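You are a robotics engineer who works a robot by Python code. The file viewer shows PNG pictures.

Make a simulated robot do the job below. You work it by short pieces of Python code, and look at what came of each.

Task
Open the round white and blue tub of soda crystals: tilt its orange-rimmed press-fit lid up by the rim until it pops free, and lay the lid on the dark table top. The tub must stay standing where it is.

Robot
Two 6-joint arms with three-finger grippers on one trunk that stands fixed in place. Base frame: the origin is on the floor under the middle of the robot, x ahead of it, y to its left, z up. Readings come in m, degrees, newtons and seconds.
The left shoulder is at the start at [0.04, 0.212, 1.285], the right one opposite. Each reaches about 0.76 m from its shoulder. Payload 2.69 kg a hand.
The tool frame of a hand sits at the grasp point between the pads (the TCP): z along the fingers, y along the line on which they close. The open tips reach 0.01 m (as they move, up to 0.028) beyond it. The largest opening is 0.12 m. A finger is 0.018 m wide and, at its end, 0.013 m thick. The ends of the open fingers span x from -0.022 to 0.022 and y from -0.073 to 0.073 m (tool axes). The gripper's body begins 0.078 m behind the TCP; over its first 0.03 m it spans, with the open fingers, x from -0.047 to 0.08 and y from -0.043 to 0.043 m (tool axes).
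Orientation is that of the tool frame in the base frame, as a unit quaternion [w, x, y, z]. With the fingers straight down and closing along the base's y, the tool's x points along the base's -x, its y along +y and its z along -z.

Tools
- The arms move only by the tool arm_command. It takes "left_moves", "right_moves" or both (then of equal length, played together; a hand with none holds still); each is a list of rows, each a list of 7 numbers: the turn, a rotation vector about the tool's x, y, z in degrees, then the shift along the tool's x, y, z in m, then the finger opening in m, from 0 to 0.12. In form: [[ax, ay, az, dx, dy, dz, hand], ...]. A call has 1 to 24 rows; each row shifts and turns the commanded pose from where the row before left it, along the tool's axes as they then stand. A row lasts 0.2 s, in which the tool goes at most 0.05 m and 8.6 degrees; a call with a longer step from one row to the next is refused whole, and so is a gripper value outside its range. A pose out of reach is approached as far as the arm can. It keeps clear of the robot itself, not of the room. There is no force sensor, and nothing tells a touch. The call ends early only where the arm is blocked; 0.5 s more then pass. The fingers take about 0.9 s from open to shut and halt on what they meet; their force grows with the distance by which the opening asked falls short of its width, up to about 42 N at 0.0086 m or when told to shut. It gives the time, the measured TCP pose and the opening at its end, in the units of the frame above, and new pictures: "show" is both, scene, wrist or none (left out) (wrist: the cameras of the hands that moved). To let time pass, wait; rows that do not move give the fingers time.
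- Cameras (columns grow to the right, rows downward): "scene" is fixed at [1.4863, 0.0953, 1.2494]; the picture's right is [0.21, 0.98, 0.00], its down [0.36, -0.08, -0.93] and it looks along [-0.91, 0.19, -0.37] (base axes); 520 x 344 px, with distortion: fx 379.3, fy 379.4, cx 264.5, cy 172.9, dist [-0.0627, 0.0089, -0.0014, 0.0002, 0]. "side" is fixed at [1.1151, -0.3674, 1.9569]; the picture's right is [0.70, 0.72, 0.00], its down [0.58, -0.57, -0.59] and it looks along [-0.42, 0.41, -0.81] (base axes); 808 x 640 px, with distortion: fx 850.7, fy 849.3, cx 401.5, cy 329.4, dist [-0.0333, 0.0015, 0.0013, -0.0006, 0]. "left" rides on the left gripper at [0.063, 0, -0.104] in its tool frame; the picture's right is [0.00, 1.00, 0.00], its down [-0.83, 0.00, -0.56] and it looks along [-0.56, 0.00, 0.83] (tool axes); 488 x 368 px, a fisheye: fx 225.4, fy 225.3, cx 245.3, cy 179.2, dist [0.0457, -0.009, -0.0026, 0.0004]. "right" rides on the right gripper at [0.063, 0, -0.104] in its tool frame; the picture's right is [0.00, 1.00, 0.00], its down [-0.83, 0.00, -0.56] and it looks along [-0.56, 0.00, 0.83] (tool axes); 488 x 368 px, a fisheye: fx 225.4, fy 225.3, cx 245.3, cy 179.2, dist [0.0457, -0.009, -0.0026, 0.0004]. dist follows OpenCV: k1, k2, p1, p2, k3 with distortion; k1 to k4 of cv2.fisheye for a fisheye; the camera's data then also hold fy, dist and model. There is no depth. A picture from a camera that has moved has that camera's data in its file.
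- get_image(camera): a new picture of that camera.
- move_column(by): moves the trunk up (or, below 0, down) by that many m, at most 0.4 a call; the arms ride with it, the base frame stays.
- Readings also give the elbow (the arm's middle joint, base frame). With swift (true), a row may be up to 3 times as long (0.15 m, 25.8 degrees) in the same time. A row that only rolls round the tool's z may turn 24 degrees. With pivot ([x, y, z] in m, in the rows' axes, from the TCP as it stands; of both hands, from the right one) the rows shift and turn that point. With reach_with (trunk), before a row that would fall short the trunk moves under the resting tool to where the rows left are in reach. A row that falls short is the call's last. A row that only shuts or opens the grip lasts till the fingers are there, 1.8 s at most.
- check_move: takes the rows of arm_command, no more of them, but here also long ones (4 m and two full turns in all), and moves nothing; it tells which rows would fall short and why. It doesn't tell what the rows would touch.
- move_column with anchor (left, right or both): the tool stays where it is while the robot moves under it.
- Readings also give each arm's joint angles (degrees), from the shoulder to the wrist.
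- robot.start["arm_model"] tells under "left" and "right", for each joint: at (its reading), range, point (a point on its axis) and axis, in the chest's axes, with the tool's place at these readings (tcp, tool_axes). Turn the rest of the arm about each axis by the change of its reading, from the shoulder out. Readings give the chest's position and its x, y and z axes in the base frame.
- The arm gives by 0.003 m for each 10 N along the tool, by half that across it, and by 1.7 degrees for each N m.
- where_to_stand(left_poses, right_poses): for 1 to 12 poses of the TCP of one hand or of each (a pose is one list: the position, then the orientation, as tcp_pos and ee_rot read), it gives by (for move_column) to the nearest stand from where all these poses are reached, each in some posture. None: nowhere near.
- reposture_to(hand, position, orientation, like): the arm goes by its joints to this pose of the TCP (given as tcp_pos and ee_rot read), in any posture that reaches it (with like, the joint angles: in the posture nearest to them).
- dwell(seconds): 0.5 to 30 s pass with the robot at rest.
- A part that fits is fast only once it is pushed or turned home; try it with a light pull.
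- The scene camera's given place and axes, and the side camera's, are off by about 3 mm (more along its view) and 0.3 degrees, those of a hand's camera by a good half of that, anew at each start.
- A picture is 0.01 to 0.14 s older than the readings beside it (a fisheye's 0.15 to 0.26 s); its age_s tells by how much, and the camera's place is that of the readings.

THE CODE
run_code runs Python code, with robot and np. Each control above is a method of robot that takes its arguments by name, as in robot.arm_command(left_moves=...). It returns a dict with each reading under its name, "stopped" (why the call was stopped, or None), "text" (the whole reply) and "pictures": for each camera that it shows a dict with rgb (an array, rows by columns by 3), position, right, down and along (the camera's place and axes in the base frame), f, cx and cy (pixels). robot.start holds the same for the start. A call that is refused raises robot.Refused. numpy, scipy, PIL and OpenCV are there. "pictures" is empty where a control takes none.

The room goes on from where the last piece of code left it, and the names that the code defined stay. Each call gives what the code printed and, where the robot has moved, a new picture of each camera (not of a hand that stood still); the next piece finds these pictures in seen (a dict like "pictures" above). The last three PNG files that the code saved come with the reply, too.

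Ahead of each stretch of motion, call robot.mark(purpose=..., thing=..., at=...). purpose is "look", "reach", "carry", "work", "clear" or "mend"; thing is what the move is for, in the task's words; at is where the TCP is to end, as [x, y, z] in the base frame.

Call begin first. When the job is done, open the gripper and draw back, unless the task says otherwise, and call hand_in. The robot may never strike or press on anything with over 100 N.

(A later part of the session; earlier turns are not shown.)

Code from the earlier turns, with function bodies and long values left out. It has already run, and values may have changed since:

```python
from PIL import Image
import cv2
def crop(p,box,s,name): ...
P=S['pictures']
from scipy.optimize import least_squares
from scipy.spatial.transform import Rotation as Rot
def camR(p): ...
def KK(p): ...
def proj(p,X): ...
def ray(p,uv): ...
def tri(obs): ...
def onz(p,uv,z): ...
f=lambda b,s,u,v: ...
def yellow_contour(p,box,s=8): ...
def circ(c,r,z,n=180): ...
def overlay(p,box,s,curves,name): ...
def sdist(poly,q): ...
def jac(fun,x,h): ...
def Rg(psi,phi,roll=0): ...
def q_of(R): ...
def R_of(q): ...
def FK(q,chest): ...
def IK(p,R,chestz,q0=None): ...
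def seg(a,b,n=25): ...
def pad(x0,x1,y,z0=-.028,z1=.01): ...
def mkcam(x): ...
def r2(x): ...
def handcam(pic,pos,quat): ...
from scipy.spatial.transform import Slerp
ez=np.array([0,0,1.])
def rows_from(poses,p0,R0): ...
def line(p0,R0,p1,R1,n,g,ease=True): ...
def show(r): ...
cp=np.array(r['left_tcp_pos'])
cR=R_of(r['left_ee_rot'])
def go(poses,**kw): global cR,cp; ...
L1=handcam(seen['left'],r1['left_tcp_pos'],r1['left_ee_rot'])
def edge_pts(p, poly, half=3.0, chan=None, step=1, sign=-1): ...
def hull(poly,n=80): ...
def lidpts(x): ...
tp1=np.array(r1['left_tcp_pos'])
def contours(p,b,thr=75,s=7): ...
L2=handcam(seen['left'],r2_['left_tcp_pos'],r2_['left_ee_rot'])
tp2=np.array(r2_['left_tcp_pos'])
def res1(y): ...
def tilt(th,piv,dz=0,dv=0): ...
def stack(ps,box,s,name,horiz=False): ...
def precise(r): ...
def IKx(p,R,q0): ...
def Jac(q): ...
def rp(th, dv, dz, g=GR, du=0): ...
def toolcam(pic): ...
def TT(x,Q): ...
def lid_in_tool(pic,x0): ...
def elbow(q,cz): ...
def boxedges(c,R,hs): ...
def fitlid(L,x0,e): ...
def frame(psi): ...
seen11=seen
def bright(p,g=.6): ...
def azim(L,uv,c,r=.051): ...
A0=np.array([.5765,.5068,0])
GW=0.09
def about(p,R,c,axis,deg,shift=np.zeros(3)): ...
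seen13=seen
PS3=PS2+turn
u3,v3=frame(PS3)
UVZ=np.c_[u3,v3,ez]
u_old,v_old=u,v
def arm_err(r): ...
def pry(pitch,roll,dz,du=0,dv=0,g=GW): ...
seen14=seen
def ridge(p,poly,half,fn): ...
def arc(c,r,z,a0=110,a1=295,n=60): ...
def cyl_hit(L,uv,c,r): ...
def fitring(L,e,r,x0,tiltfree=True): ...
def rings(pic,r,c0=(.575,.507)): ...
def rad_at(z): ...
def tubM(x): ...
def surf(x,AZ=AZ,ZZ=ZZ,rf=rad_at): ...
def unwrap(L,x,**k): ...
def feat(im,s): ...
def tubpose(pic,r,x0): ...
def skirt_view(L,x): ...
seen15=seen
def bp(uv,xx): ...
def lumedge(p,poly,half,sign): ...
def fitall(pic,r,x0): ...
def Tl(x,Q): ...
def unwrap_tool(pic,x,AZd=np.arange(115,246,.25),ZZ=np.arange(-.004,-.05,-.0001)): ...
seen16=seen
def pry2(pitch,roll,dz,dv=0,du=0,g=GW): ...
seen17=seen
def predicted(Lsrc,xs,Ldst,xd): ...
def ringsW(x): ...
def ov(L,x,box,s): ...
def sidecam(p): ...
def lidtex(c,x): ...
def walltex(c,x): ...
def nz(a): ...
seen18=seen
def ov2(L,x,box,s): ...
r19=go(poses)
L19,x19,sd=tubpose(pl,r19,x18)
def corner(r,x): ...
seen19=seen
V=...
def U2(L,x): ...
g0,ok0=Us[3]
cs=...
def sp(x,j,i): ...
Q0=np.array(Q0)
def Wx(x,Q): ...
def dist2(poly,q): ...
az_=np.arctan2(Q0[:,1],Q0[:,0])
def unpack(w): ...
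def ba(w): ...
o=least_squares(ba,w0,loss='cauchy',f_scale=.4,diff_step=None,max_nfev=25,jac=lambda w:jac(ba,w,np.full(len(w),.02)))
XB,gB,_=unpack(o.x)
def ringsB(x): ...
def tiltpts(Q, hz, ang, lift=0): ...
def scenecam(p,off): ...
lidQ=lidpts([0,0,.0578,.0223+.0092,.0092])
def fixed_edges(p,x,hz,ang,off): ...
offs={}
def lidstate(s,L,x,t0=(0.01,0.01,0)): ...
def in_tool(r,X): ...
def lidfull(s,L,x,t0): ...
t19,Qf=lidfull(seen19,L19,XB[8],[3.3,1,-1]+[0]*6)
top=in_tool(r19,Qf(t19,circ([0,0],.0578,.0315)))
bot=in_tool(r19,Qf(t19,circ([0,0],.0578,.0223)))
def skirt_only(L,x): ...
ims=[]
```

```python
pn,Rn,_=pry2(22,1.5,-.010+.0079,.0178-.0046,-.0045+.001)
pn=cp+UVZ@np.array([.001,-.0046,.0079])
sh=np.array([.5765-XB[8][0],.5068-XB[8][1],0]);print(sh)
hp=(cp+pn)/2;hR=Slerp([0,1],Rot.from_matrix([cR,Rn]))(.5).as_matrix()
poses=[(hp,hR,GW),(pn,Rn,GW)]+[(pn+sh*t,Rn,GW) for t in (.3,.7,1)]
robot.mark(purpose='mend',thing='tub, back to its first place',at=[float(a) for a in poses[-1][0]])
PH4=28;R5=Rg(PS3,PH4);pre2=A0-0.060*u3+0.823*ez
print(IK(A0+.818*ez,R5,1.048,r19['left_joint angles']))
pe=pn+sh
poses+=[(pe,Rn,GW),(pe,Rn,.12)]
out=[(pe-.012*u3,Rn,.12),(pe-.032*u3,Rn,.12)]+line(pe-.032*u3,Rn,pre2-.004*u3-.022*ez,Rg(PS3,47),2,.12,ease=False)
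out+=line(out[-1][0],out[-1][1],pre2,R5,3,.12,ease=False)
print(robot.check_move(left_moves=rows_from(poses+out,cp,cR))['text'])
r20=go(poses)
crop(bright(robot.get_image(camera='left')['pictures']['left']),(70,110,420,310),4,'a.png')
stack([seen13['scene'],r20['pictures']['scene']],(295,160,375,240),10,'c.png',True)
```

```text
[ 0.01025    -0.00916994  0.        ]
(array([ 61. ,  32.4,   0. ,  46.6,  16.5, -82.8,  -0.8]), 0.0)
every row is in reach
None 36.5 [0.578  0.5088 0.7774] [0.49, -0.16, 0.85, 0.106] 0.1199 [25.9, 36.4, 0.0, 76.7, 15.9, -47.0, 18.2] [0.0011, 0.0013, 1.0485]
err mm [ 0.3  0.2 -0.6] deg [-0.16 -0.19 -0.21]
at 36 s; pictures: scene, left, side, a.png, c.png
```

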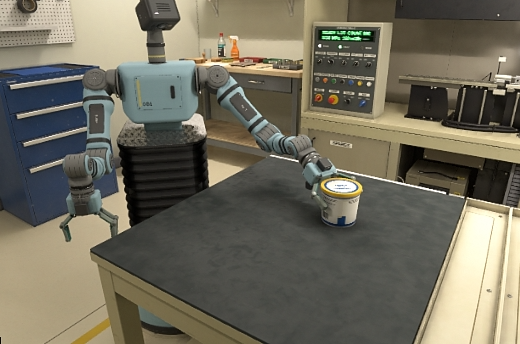

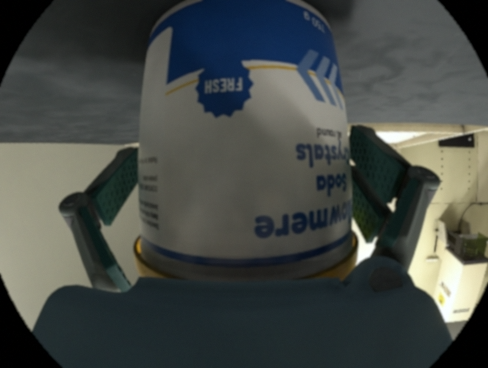

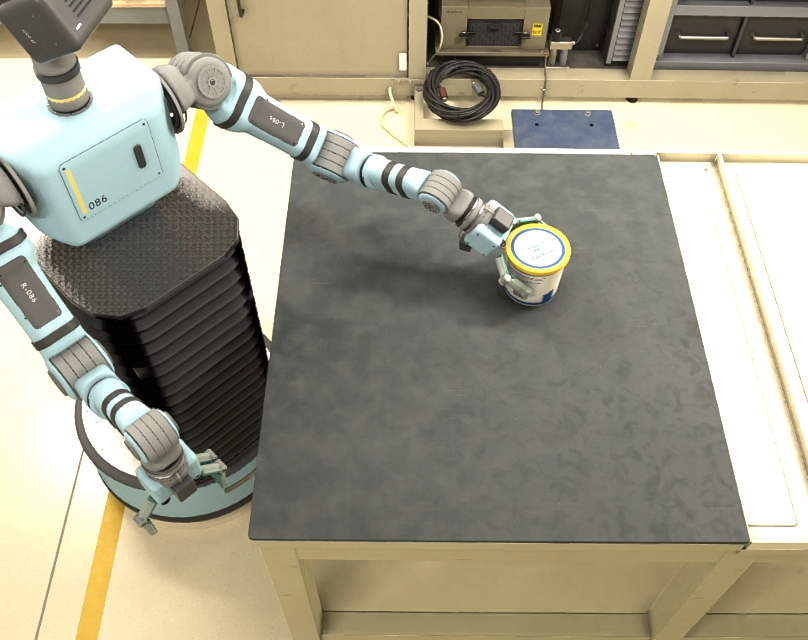

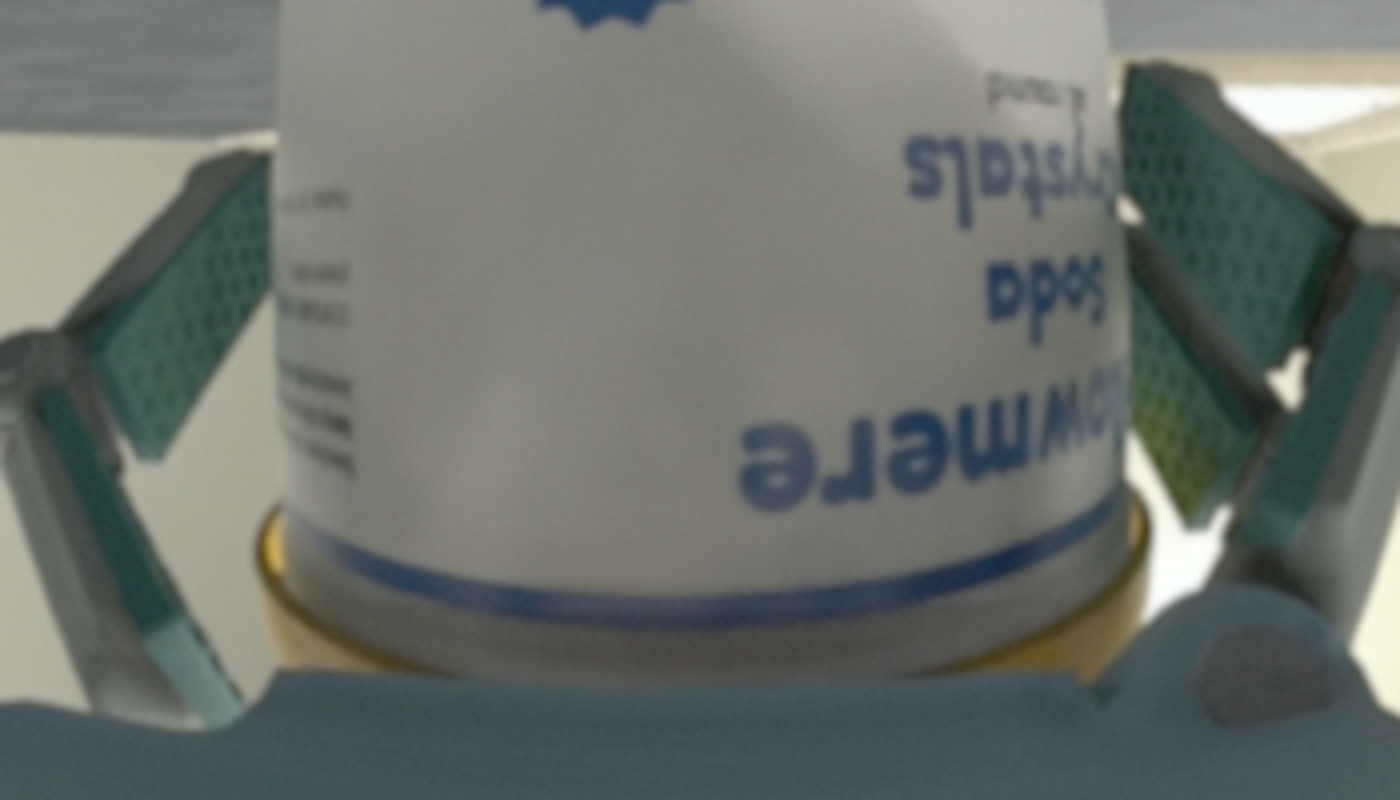

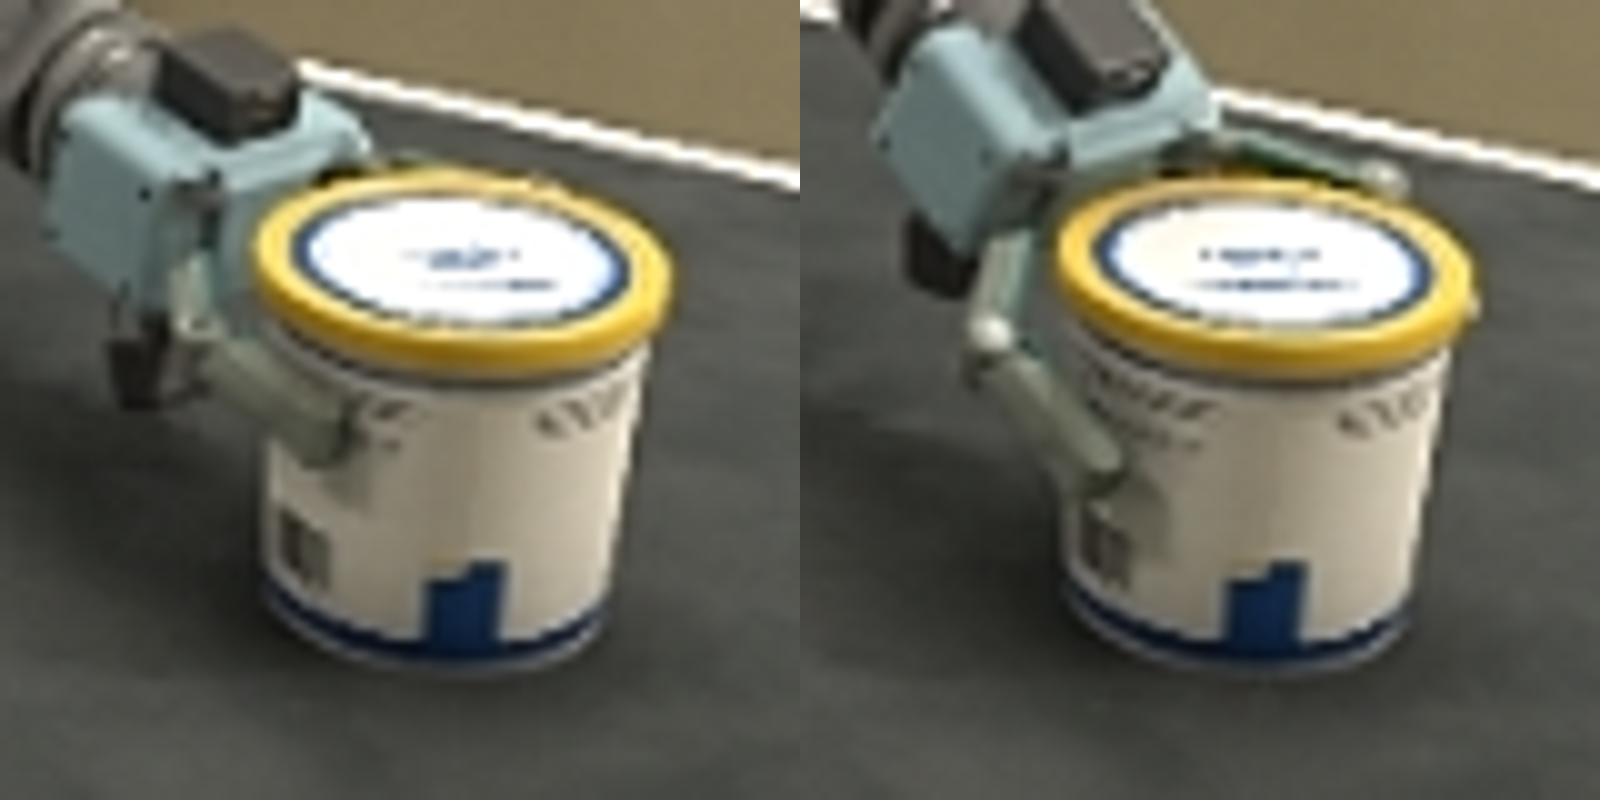

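```python
seen20=seen
Xb,gB,FB=unpack(o.x) if False else (XB,gB,None)
wB=None
def track(L,x):
    g,ok=U2(L,x);ob=[]
    for n,(j,i) in enumerate(cs):
        if not ok[i-12:i+13,j-12:j+13].all(): continue
        m=cv2.matchTemplate(g[i-18:i+19,j-18:j+19],g0[i-10:i+11,j-10:j+11],cv2.TM_CCOEFF_NORMED);a,b_=np.unravel_index(m.argmax(),m.shape)
        if m.max()<.85 or not(0<a<16 and 0<b_<16): continue
        da=.5*(m[a-1,b_]-m[a+1,b_])/(m[a-1,b_]-2*m[a,b_]+m[a+1,b_]);db=.5*(m[a,b_-1]-m[a,b_+1])/(m[a,b_-1]-2*m[a,b_]+m[a,b_+1])
        ob.append((n,proj(L,sp(x,j+b_+db-8,i+a+da-8)[1])[0]))
    return ob
_,gB,FB=unpack(o.x) if len(o.x)>20 else (None,gB,None)
zF=Q0[:,2]+FB[:,1]*.001;aF=az_+FB[:,0]*.02;rF=gB[0]+(zF-.0156)*gB[1]/.1;QF=np.c_[rF*np.cos(aF),rF*np.sin(aF),zF]
def pose_ba(pic,r,x0):
    L,x,_=tubpose(pic,r,x0)
    for it in range(2):
        ob=track(L,x);n_=[a for a,_ in ob];uv_=np.array([b_ for _,b_ in ob])
        eb=ridge(L,proj(L,Wx(x,arc([0,0],.0533,.0156,164,274))),5,lambda im:(im[...,2]-im[...,0])/(im.sum(2)+20))
        fn=lambda x:np.r_[(proj(L,Wx(x,QF[n_]))-uv_).ravel(),.6*dist2(proj(L,Wx(x,circ([0,0],gB[0],.0156,360))),eb)]
        hh=[1e-4]*3+[.1]*3;x=least_squares(fn,x,jac=lambda z:jac(fn,z,hh),x_scale=hh,loss='cauchy',f_scale=.4).x
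    return L,x
L20,x20=pose_ba(seen20['left'],r20,[.5765,.507,0,0,0,-13]);print((x20*[1000,1000,1000,1,1,1]).round(1));corner(r20,x20)
print(skirt_only(L20,x20));lidfull(seen20,L20,x20,[.5,.1]+[0]*7)
overlay(bright(L20),(110,190,380,290),5,ringsB(x20),'a.png')
stack([P['side'],seen13['side'],seen20['side']],(495,210,580,310),7,'b.png',True)
```

```text
[ 5.760e+02  5.093e+02 -6.000e-01 -0.000e+00  2.000e-01 -1.330e+01]
[(54.0, 812.7), (52.9, 808.3), (52.8, 804.4), (57.1, 766.1), (56.3, 790.5)]
(array([ 0.7, -0.1,  0.2,  0.2,  0.1]), 110)
low edge azimuth (world) -15.0 tilt 0.1 lift,shift [-0.   0.6 -0.1] [ 0.1 -0.1 -0.1 -0. ] 42
at 36 s; pictures: a.png, b.png
```

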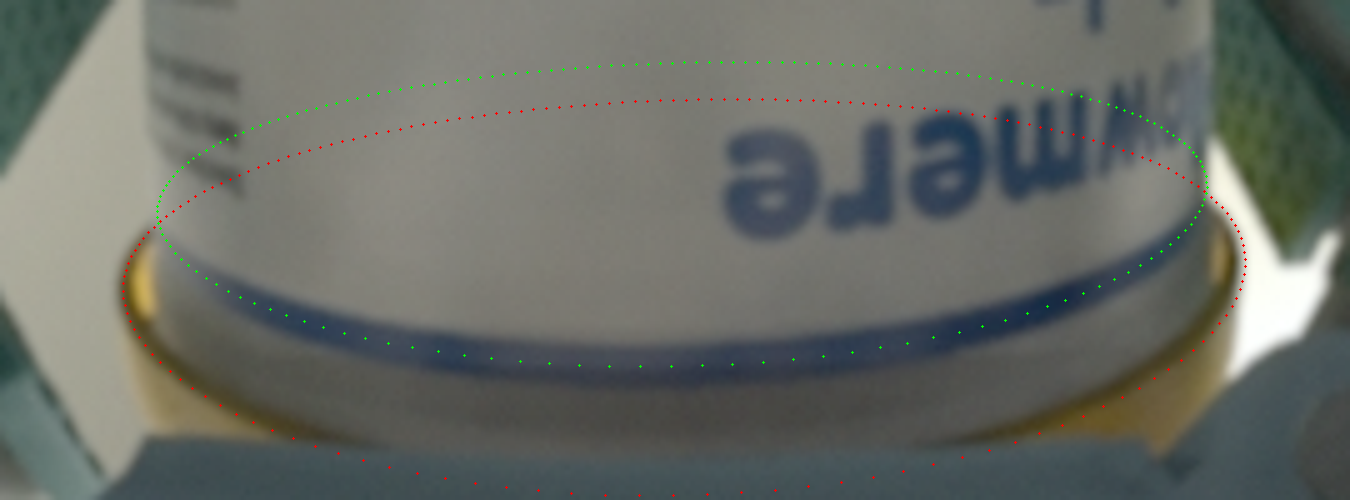

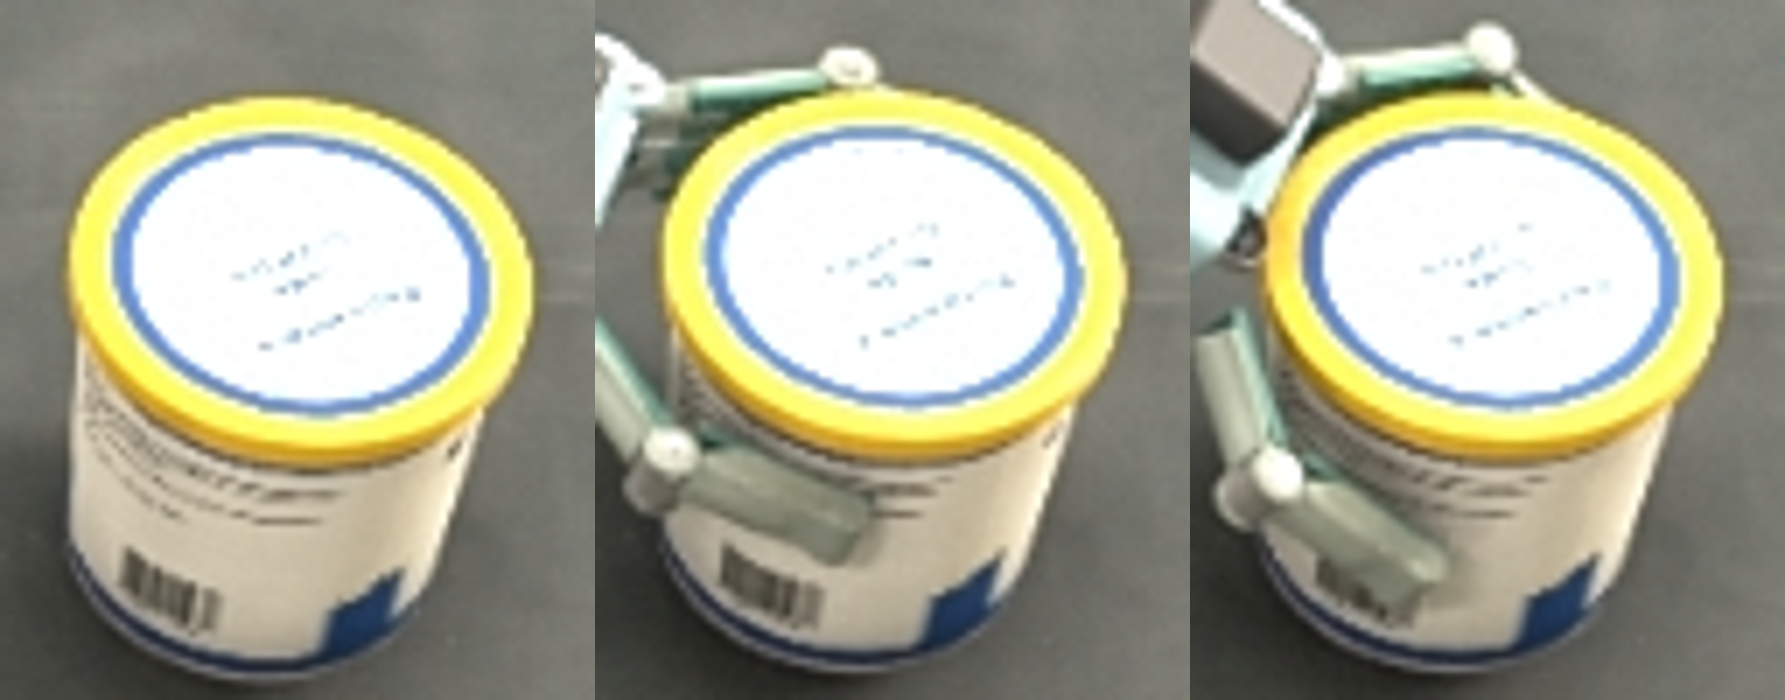

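```python
A1=np.array([x20[0],x20[1],0])
pre2=A1-0.060*u3+0.823*ez
out=[(cp-.012*u3,cR,.12),(cp-.034*u3,cR,.12)]+line(cp-.034*u3,cR,pre2-.004*u3-.028*ez,Rg(PS3,48),2,.12,ease=False)
out+=line(out[-1][0],out[-1][1],pre2,R5,3,.12,ease=False)
robot.mark(purpose='reach',thing='loose lid, by its rim',at=[float(a) for a in pre2])
r21=go(out)
pl=robot.get_image(camera='left')['pictures']['left']
L21=handcam(pl,r21['left_tcp_pos'],r21['left_ee_rot']);tp21=np.array(r21['left_tcp_pos'])
def fit_top(L,y0):
    y=np.array(y0,float)
    for half in(7,4,2.5,2):
        e1=edge_pts(L,hull(proj(L,lidpts([y[0],y[1],.0578,y[2],.0088]))),half);e2=edge_pts(L,hull(proj(L,circ(y,.0484,y[2]-.0015))),min(half,4),sign=1)
        fn=lambda y:np.r_[sdist(proj(L,lidpts([y[0],y[1],.0578,y[2],.0088])),e1),sdist(proj(L,circ(y,.0484,y[2]-.0015)),e2)]
        o_=least_squares(fn,y,jac=lambda z:jac(fn,z,[2e-4]*3),x_scale=2e-4,loss='cauchy',f_scale=.5);y=o_.x
    return y,np.median(abs(o_.fun))
y21,m=fit_top(L21,[A1[0],A1[1],.8205]);print(y21.round(4),m,((y21-tp21)@UVZ).round(4))
y1,m=fit_top(L1,[.578,.507,.821]);print('first time',y1.round(4),m,((y1-tp1)@np.c_[u_old,v_old,ez]).round(4))
overlay(L21,(150,55,335,245),6,[circ(y21,.0578,y21[2]-.0088),circ(y21,.0484,y21[2]-.0015)],'a.png')
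```

```text
None 38.3 [0.5196 0.4862 0.8214] [0.235, -0.186, 0.953, 0.043] 0.1199 [44.0, 39.3, 0.0, 77.2, 27.7, -96.5, 10.5] [0.0012, 0.0012, 1.0485]
err mm [-1.  -0.  -1.6] deg [-0.31  0.36 -0.29]
[0.5803 0.5091 0.8168] 0.6182111745682801 [ 0.0648 -0.0019 -0.0046]
first time [0.5796 0.5066 0.8215] 0.3568563594122225 [ 0.0732 -0.0033 -0.0045]
at 38 s; pictures: scene, left, side, a.png
```

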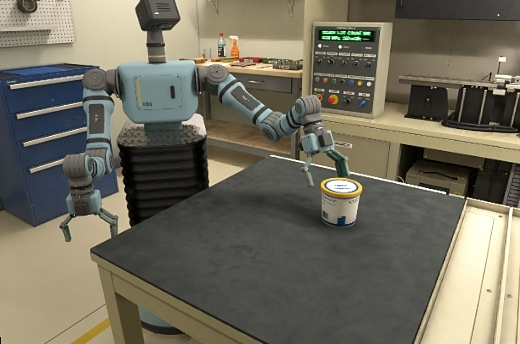

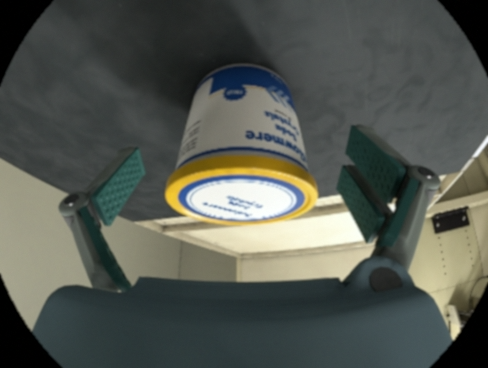

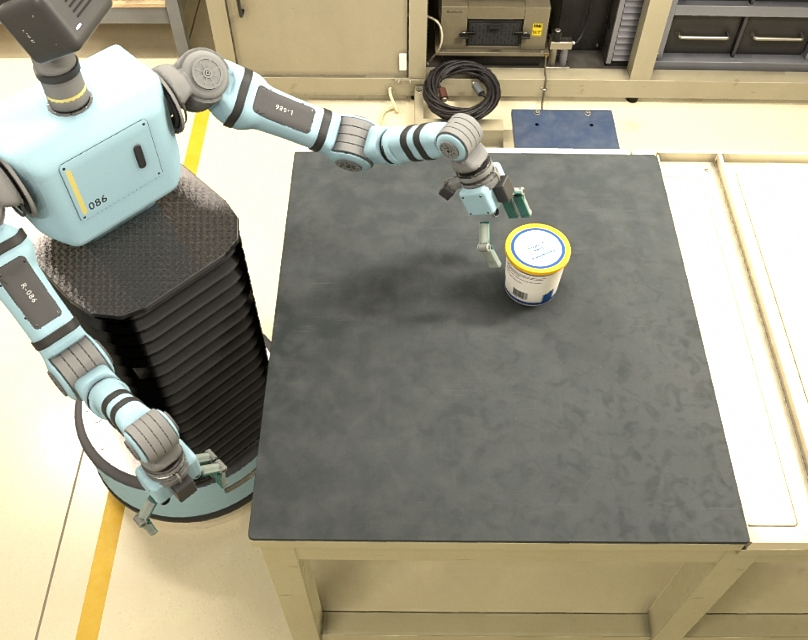

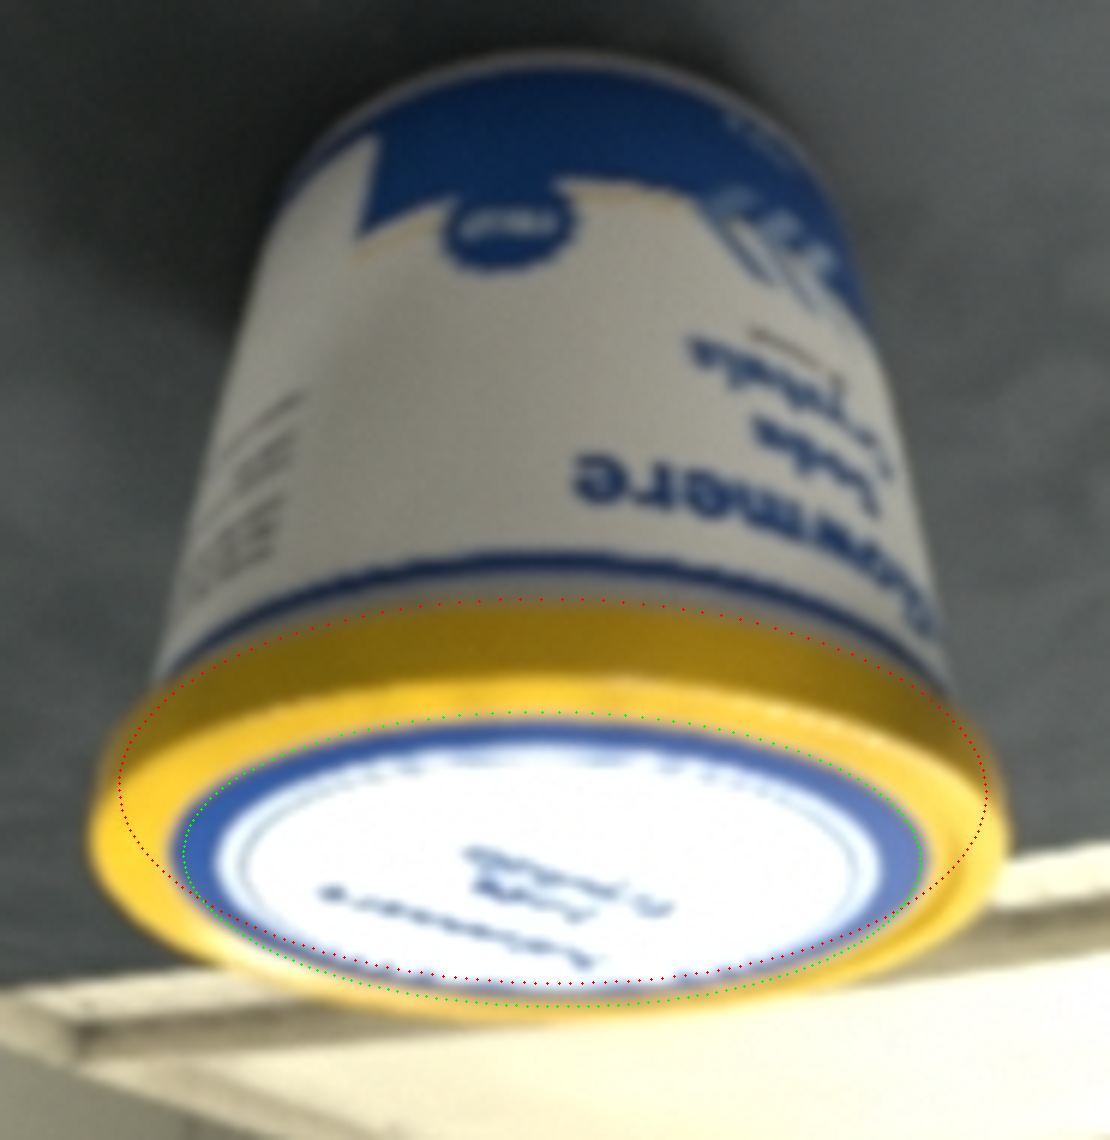

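```python
seen21=seen
def fit_top2(L,box,y0,thr=75):
    oo,ii=contours(L,box,thr,6);e1=edge_pts(L,oo,2);e2=edge_pts(L,ii,2,sign=1)
    fn=lambda y:np.r_[sdist(proj(L,lidpts([y[0],y[1],.0578,y[2],.0088])),e1),sdist(proj(L,circ(y,.0484,y[2]-.0015)),e2)]
    o_=least_squares(fn,np.array(y0,float),jac=lambda z:jac(fn,z,[2e-4]*3),x_scale=2e-4,loss='soft_l1',f_scale=.5)
    return o_.x,np.median(abs(o_.fun))
y21,m=fit_top2(L21,(150,55,335,245),[A1[0],A1[1],.8205]);print(y21.round(4),m,((y21-tp21)@UVZ).round(4))
y1,m=fit_top2(L1,(160,65,325,235),[.578,.507,.821]);print('first time',y1.round(4),m,((y1-tp1)@np.c_[u_old,v_old,ez]).round(4))
overlay(L21,(150,55,335,245),6,[circ(y21,.0578,y21[2]-.0088),circ(y21,.0578,y21[2]-.0012),circ(y21,.0484,y21[2]-.0015)],'a.png')
```

```text
[0.5791 0.508  0.8176] 0.8129980192667764 [ 0.0633 -0.0024 -0.0038]
first time [0.5796 0.5065 0.8216] 0.3860369040753695 [ 0.0732 -0.0034 -0.0044]
at 38 s; pictures: a.png
```

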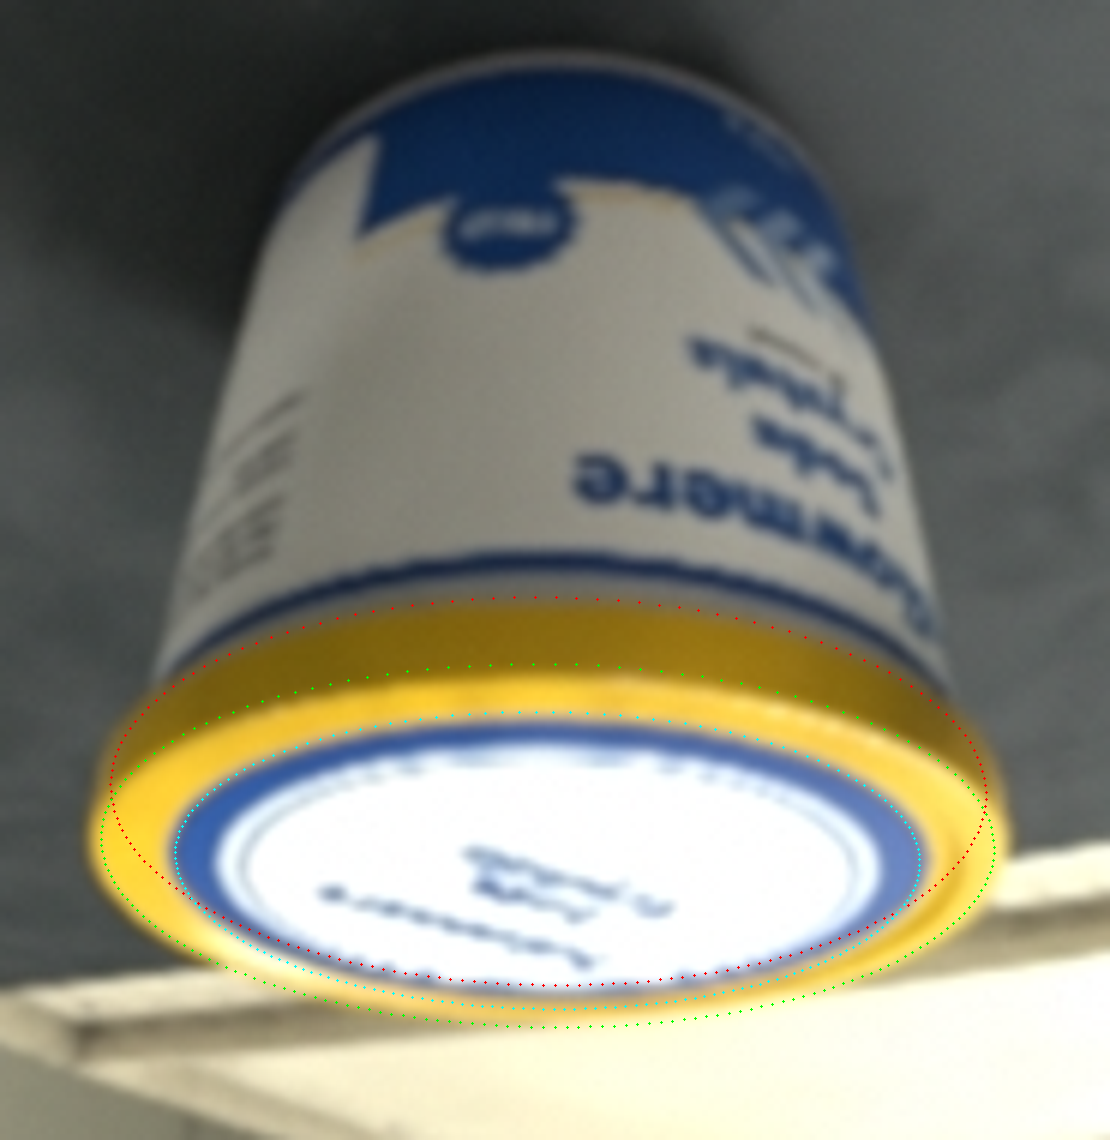

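```python
def fit_top3(L,box,y0,thr=75):
    oo,ii=contours(L,box,thr,6);e1=edge_pts(L,oo,2);e2=edge_pts(L,ii,2,sign=1)
    T=lambda y,Q:Q@Rot.from_rotvec(np.radians(y[3])*u3+np.radians(y[4])*v3).as_matrix().T+y[:3]
    fn=lambda y:np.r_[sdist(proj(L,T(y,lidpts([0,0,.0578,0,.0088]))),e1),sdist(proj(L,T(y,circ([0,0],.0484,-.0015))),e2)]
    hh=[2e-4]*3+[.2]*2
    o_=least_squares(fn,np.r_[y0,0,0],jac=lambda z:jac(fn,z,hh),x_scale=hh,loss='soft_l1',f_scale=.5)
    return o_.x,np.median(abs(o_.fun)),T
L21b=handcam(seen['left'],r21['left_tcp_pos'],r21['left_ee_rot'])
print(pl['age_s'],seen['left']['age_s'],pl['position'],seen['left']['position'],np.abs(pl['rgb'].astype(int)-seen['left']['rgb']).mean())
for L,box,t_,nm in((L21,(150,55,335,245),tp21,'now'),(L21b,(150,55,335,245),tp21,'later'),(L1,(160,65,325,235),tp1,'first'),(L2,(110,45,380,225),tp2,'first grasp')):
    yy,m,T=fit_top3(L,box,[A1[0],A1[1],.8205]);print(nm,yy.round(4),round(m,2),((yy[:3]-t_)@(UVZ if nm in('now','later') else np.c_[u_old,v_old,ez])).round(4))
    if nm=='later': overlay(L,box,6,[T(yy,circ([0,0],.0578,-.0088)),T(yy,circ([0,0],.0484,-.0015))],'a.png');y21=yy
Lx,xx=pose_ba(seen['left'],r21,x20);print((xx*[1000,1000,1000,1,1,1]).round(1))
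stack([P['scene'],seen['scene']],(305,165,375,240),10,'c.png',True)
```

```text
0.232 0.232 [0.4214 0.4488 0.8843] [0.4214 0.4488 0.8843] 7.984354582442386
now [ 0.5759  0.5069  0.8188 -0.1974  1.7367] 0.13 [ 0.0599 -0.0022 -0.0026]
code10:8: RuntimeWarning: invalid value encountered in divide
  t=poly[(i+1)%len(poly)]-poly[i-1];n=np.array([t[1],-t[0]]);n/=np.linalg.norm(n)
later [ 0.5762  0.5071  0.8187 -0.2974  1.787 ] 0.17 [ 0.0603 -0.0021 -0.0027]
first [ 0.5811  0.5073  0.821  -0.2387 -0.7714] 0.12 [ 0.0749 -0.0034 -0.005 ]
first grasp [ 0.5716  0.5091  0.8207 -3.2553  0.3165] 2.19 [-0.0041  0.0036  0.0033]
[ 5.757e+02  5.074e+02 -3.800e+00  3.000e-01  2.000e+00 -1.350e+01]
at 38 s; pictures: a.png, c.png
```

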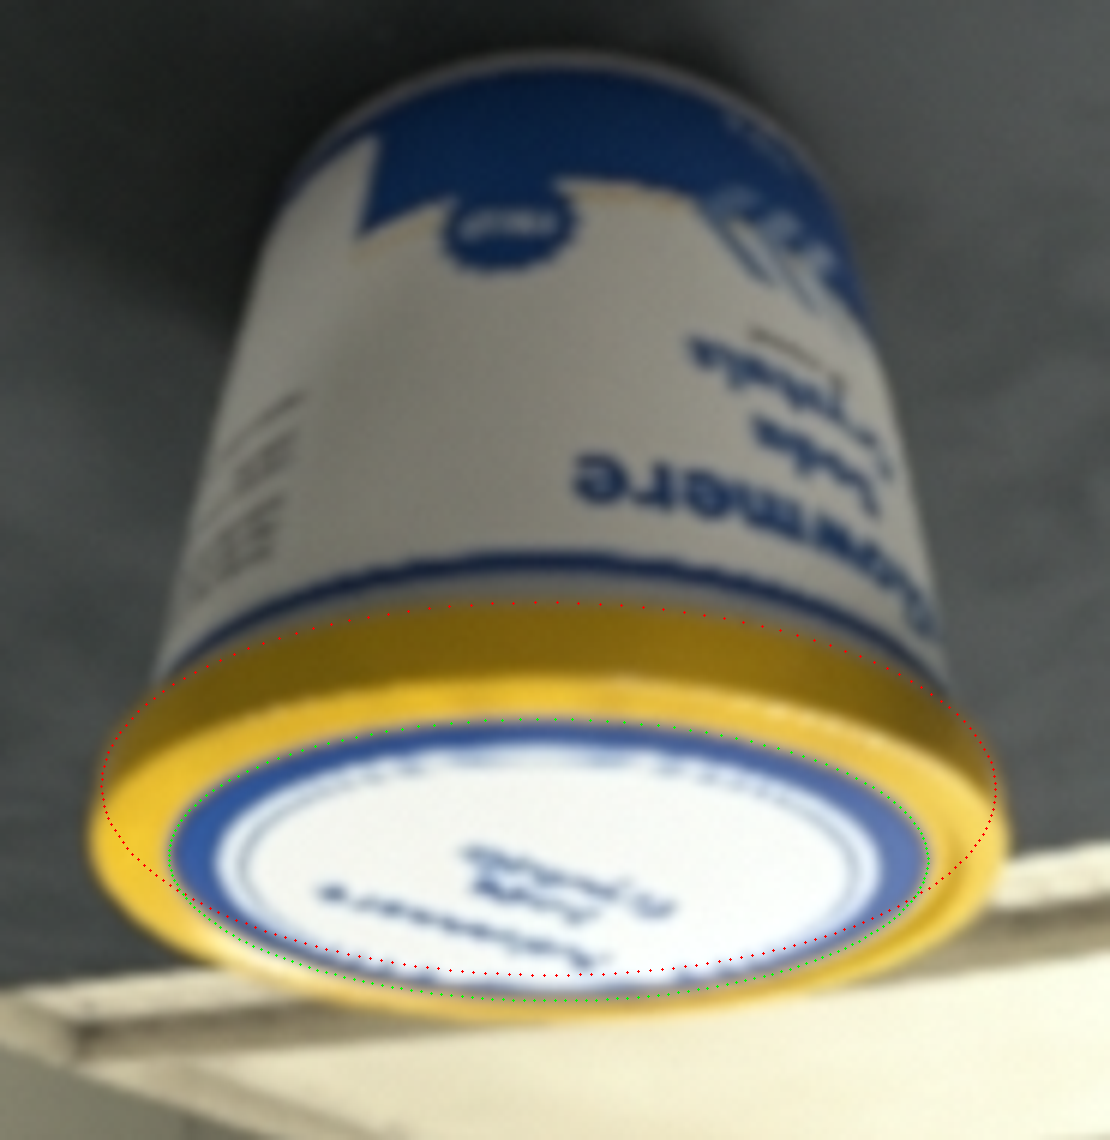

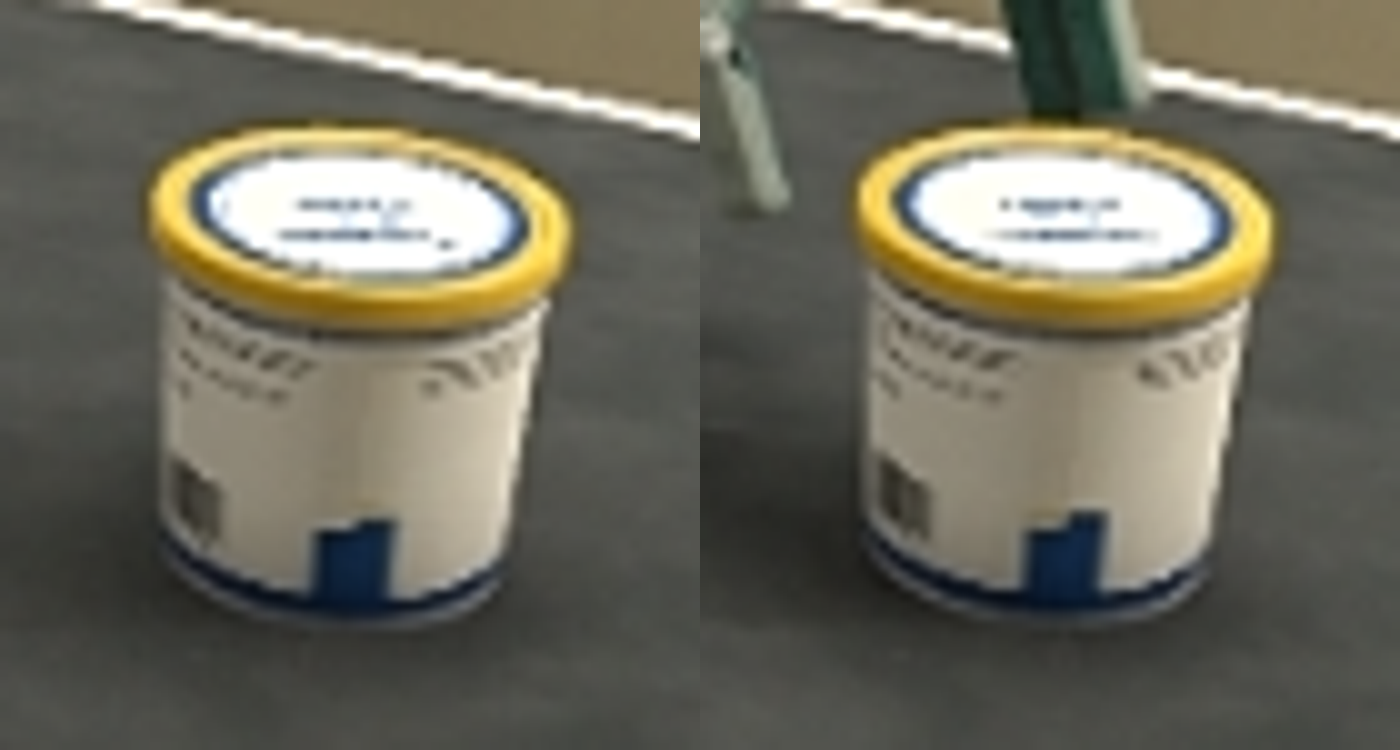

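```python
print(cp, np.round(cR,3))
rl=robot.get_image(camera='left'); rs=robot.get_image(camera='scene'); rd=robot.get_image(camera='side')
print(rl.keys()); print(rl['text'][:1500])
L20=rl['pictures']['left']; S20=rs['pictures']['scene']; D20=rd['pictures']['side']
from PIL import Image
Image.fromarray(L20['rgb']).resize((976,736),Image.LANCZOS).save('l20.png')
crop(S20,(275,140,395,250),8,'s20.png')
crop(D20,(450,180,610,330),6,'d20.png')
```

```text
[0.52047321 0.48657779 0.823     ] [[-0.817 -0.379  0.434]
 [-0.335  0.925  0.178]
 [-0.469 -0.    -0.883]]
dict_keys(['stopped', 'text', 'taken', 'pictures'])
taken
at 38 s; pictures: l20.png, s20.png, d20.png
```

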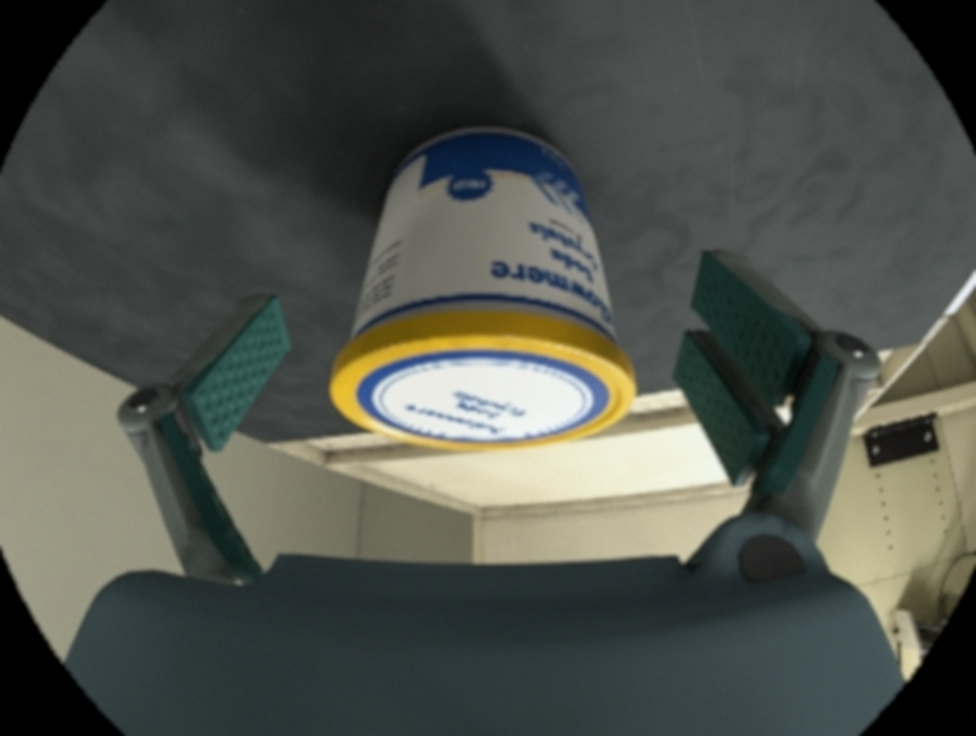

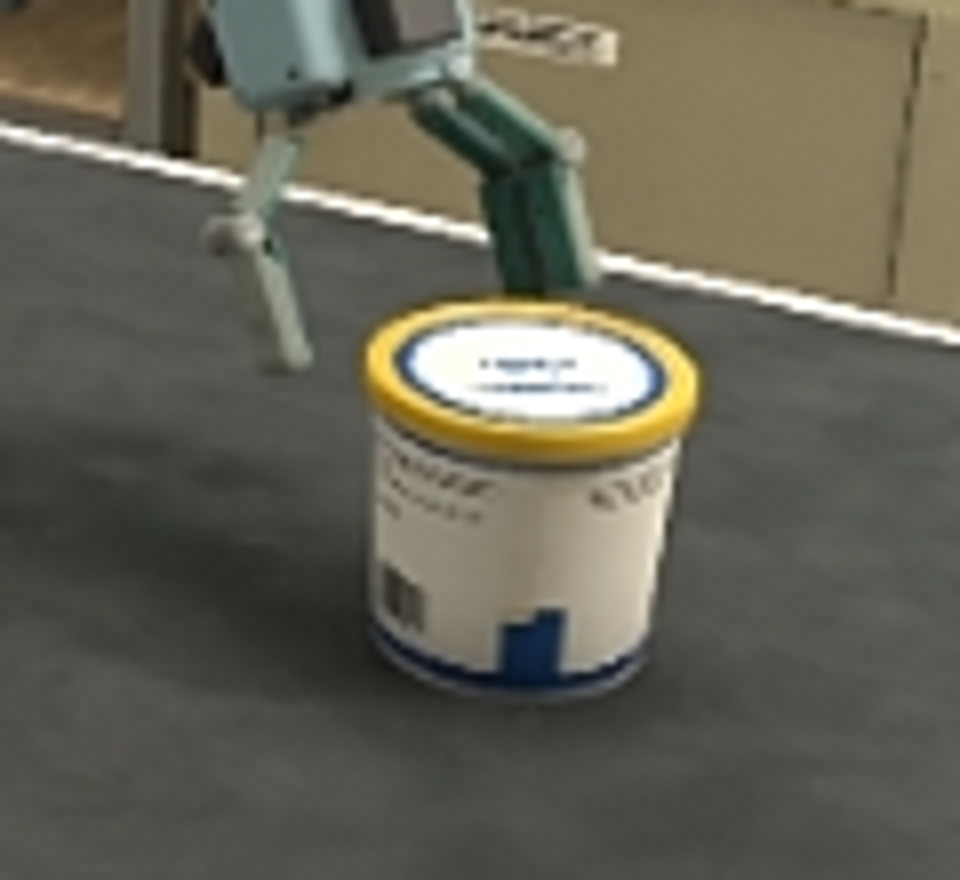

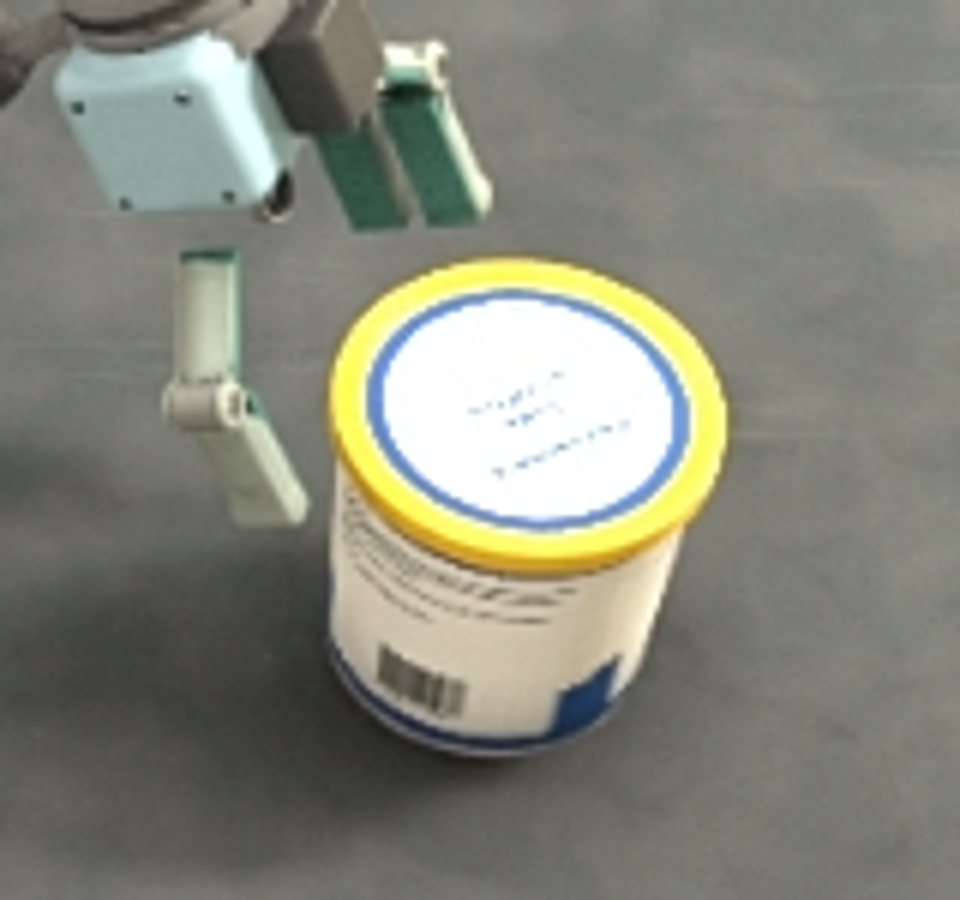

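```python
names=[k for k in globals() if k.startswith('r') and k[1:].isdigit()]
print(names)
rr=globals()[sorted(names,key=lambda s:int(s[1:]))[-1]]
print(rr['left_tcp_pos'],rr['left_ee_rot'])
print(L20.keys(), L20.get('age_s'), L20['position'])
Lc=handcam(L20,rr['left_tcp_pos'],rr['left_ee_rot'])
print(Lc['position'])
x,res,T=fit_top3(Lc,(150,140,330,235),np.array([0.576,0.507,0.8195]))
print(x,res)
print('rel',((x[:3]-np.array(rr['left_tcp_pos']))@UVZ*1000).round(1) if UVZ.shape==(3,3) else None, UVZ)
overlay(Lc,(150,130,330,235),6,[proj(Lc,T(x,circ([0,0],.0578,0))),proj(Lc,T(x,circ([0,0],.0578,-.0088))),proj(Lc,T(x,circ([0,0],.0484,-.0015)))],'o.png')
```

```text
['r2', 'r1', 'r3', 'r4', 'r5', 'r6', 'r7', 'r8', 'r9', 'r10', 'r11', 'r12', 'r13', 'r14', 'r15', 'r16', 'r17', 'r18', 'r19', 'r20', 'r21']
[0.5196, 0.4862, 0.8214] [0.235, -0.186, 0.953, 0.043]
dict_keys(['position', 'right', 'down', 'along', 'f', 'cx', 'cy', 'fy', 'dist', 'model', 'age_s', 'rgb']) 0.232 [0.4214 0.4488 0.8843]
[0.42478742 0.45056254 0.88367984]
[ 0.56376884  0.50853288  0.82251484 -3.65034443  3.45468705] 0.9408493854507951
rel [49.3  3.9  1.1] [[ 0.92521291 -0.37944839  0.        ]
 [ 0.37944839  0.92521291  0.        ]
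 [ 0.          0.          1.        ]]
Traceback (most recent call last):
  File "code53", line 12, in <module>
    overlay(Lc,(150,130,330,235),6,[proj(Lc,T(x,circ([0,0],.0578,0))),proj(Lc,T(x,circ([0,0],.0578,-.0088))),proj(Lc,T(x,circ([0,0],.0484,-.0015)))],'o.png')
    ~~~~~~~^^^^^^^^^^^^^^^^^^^^^^^^^^^^^^^^^^^^^^^^^^^^^^^^^^^^^^^^^^^^^^^^^^^^^^^^^^^^^^^^^^^^^^^^^^^^^^^^^^^^^^^^^^^^^^^^^^^^^^^^^^^^^^^^^^^^^^^^^^^^^^^^^^
  File "code3", line 12, in overlay
    uv=(proj(p,C)-box[:2]+.5)*s-.5
        ~~~~^^^^^
  File "code2", line 7, in proj
    X=np.atleast_2d(np.array(X,float)); c=(X-p['position'])@camR(p).T
                                           ~^~~~~~~~~~~~~~
ValueError: operands could not be broadcast together with shapes (180,2) (3,)
at 38 s; pictures: none, as the robot has not moved
```

```python
overlay(Lc,(150,130,330,235),6,[T(x,circ([0,0],.0578,0)),T(x,circ([0,0],.0578,-.0088)),T(x,circ([0,0],.0484,-.0015))],'o.png')
x0=np.array([0.576,0.507,0.8195,0,0])
overlay(Lc,(150,130,330,235),6,[T(x0,circ([0,0],.0578,0)),T(x0,circ([0,0],.0578,-.0088)),T(x0,circ([0,0],.0484,-.0015))],'o2.png')
```

```text
at 38 s; pictures: o.png, o2.png
```

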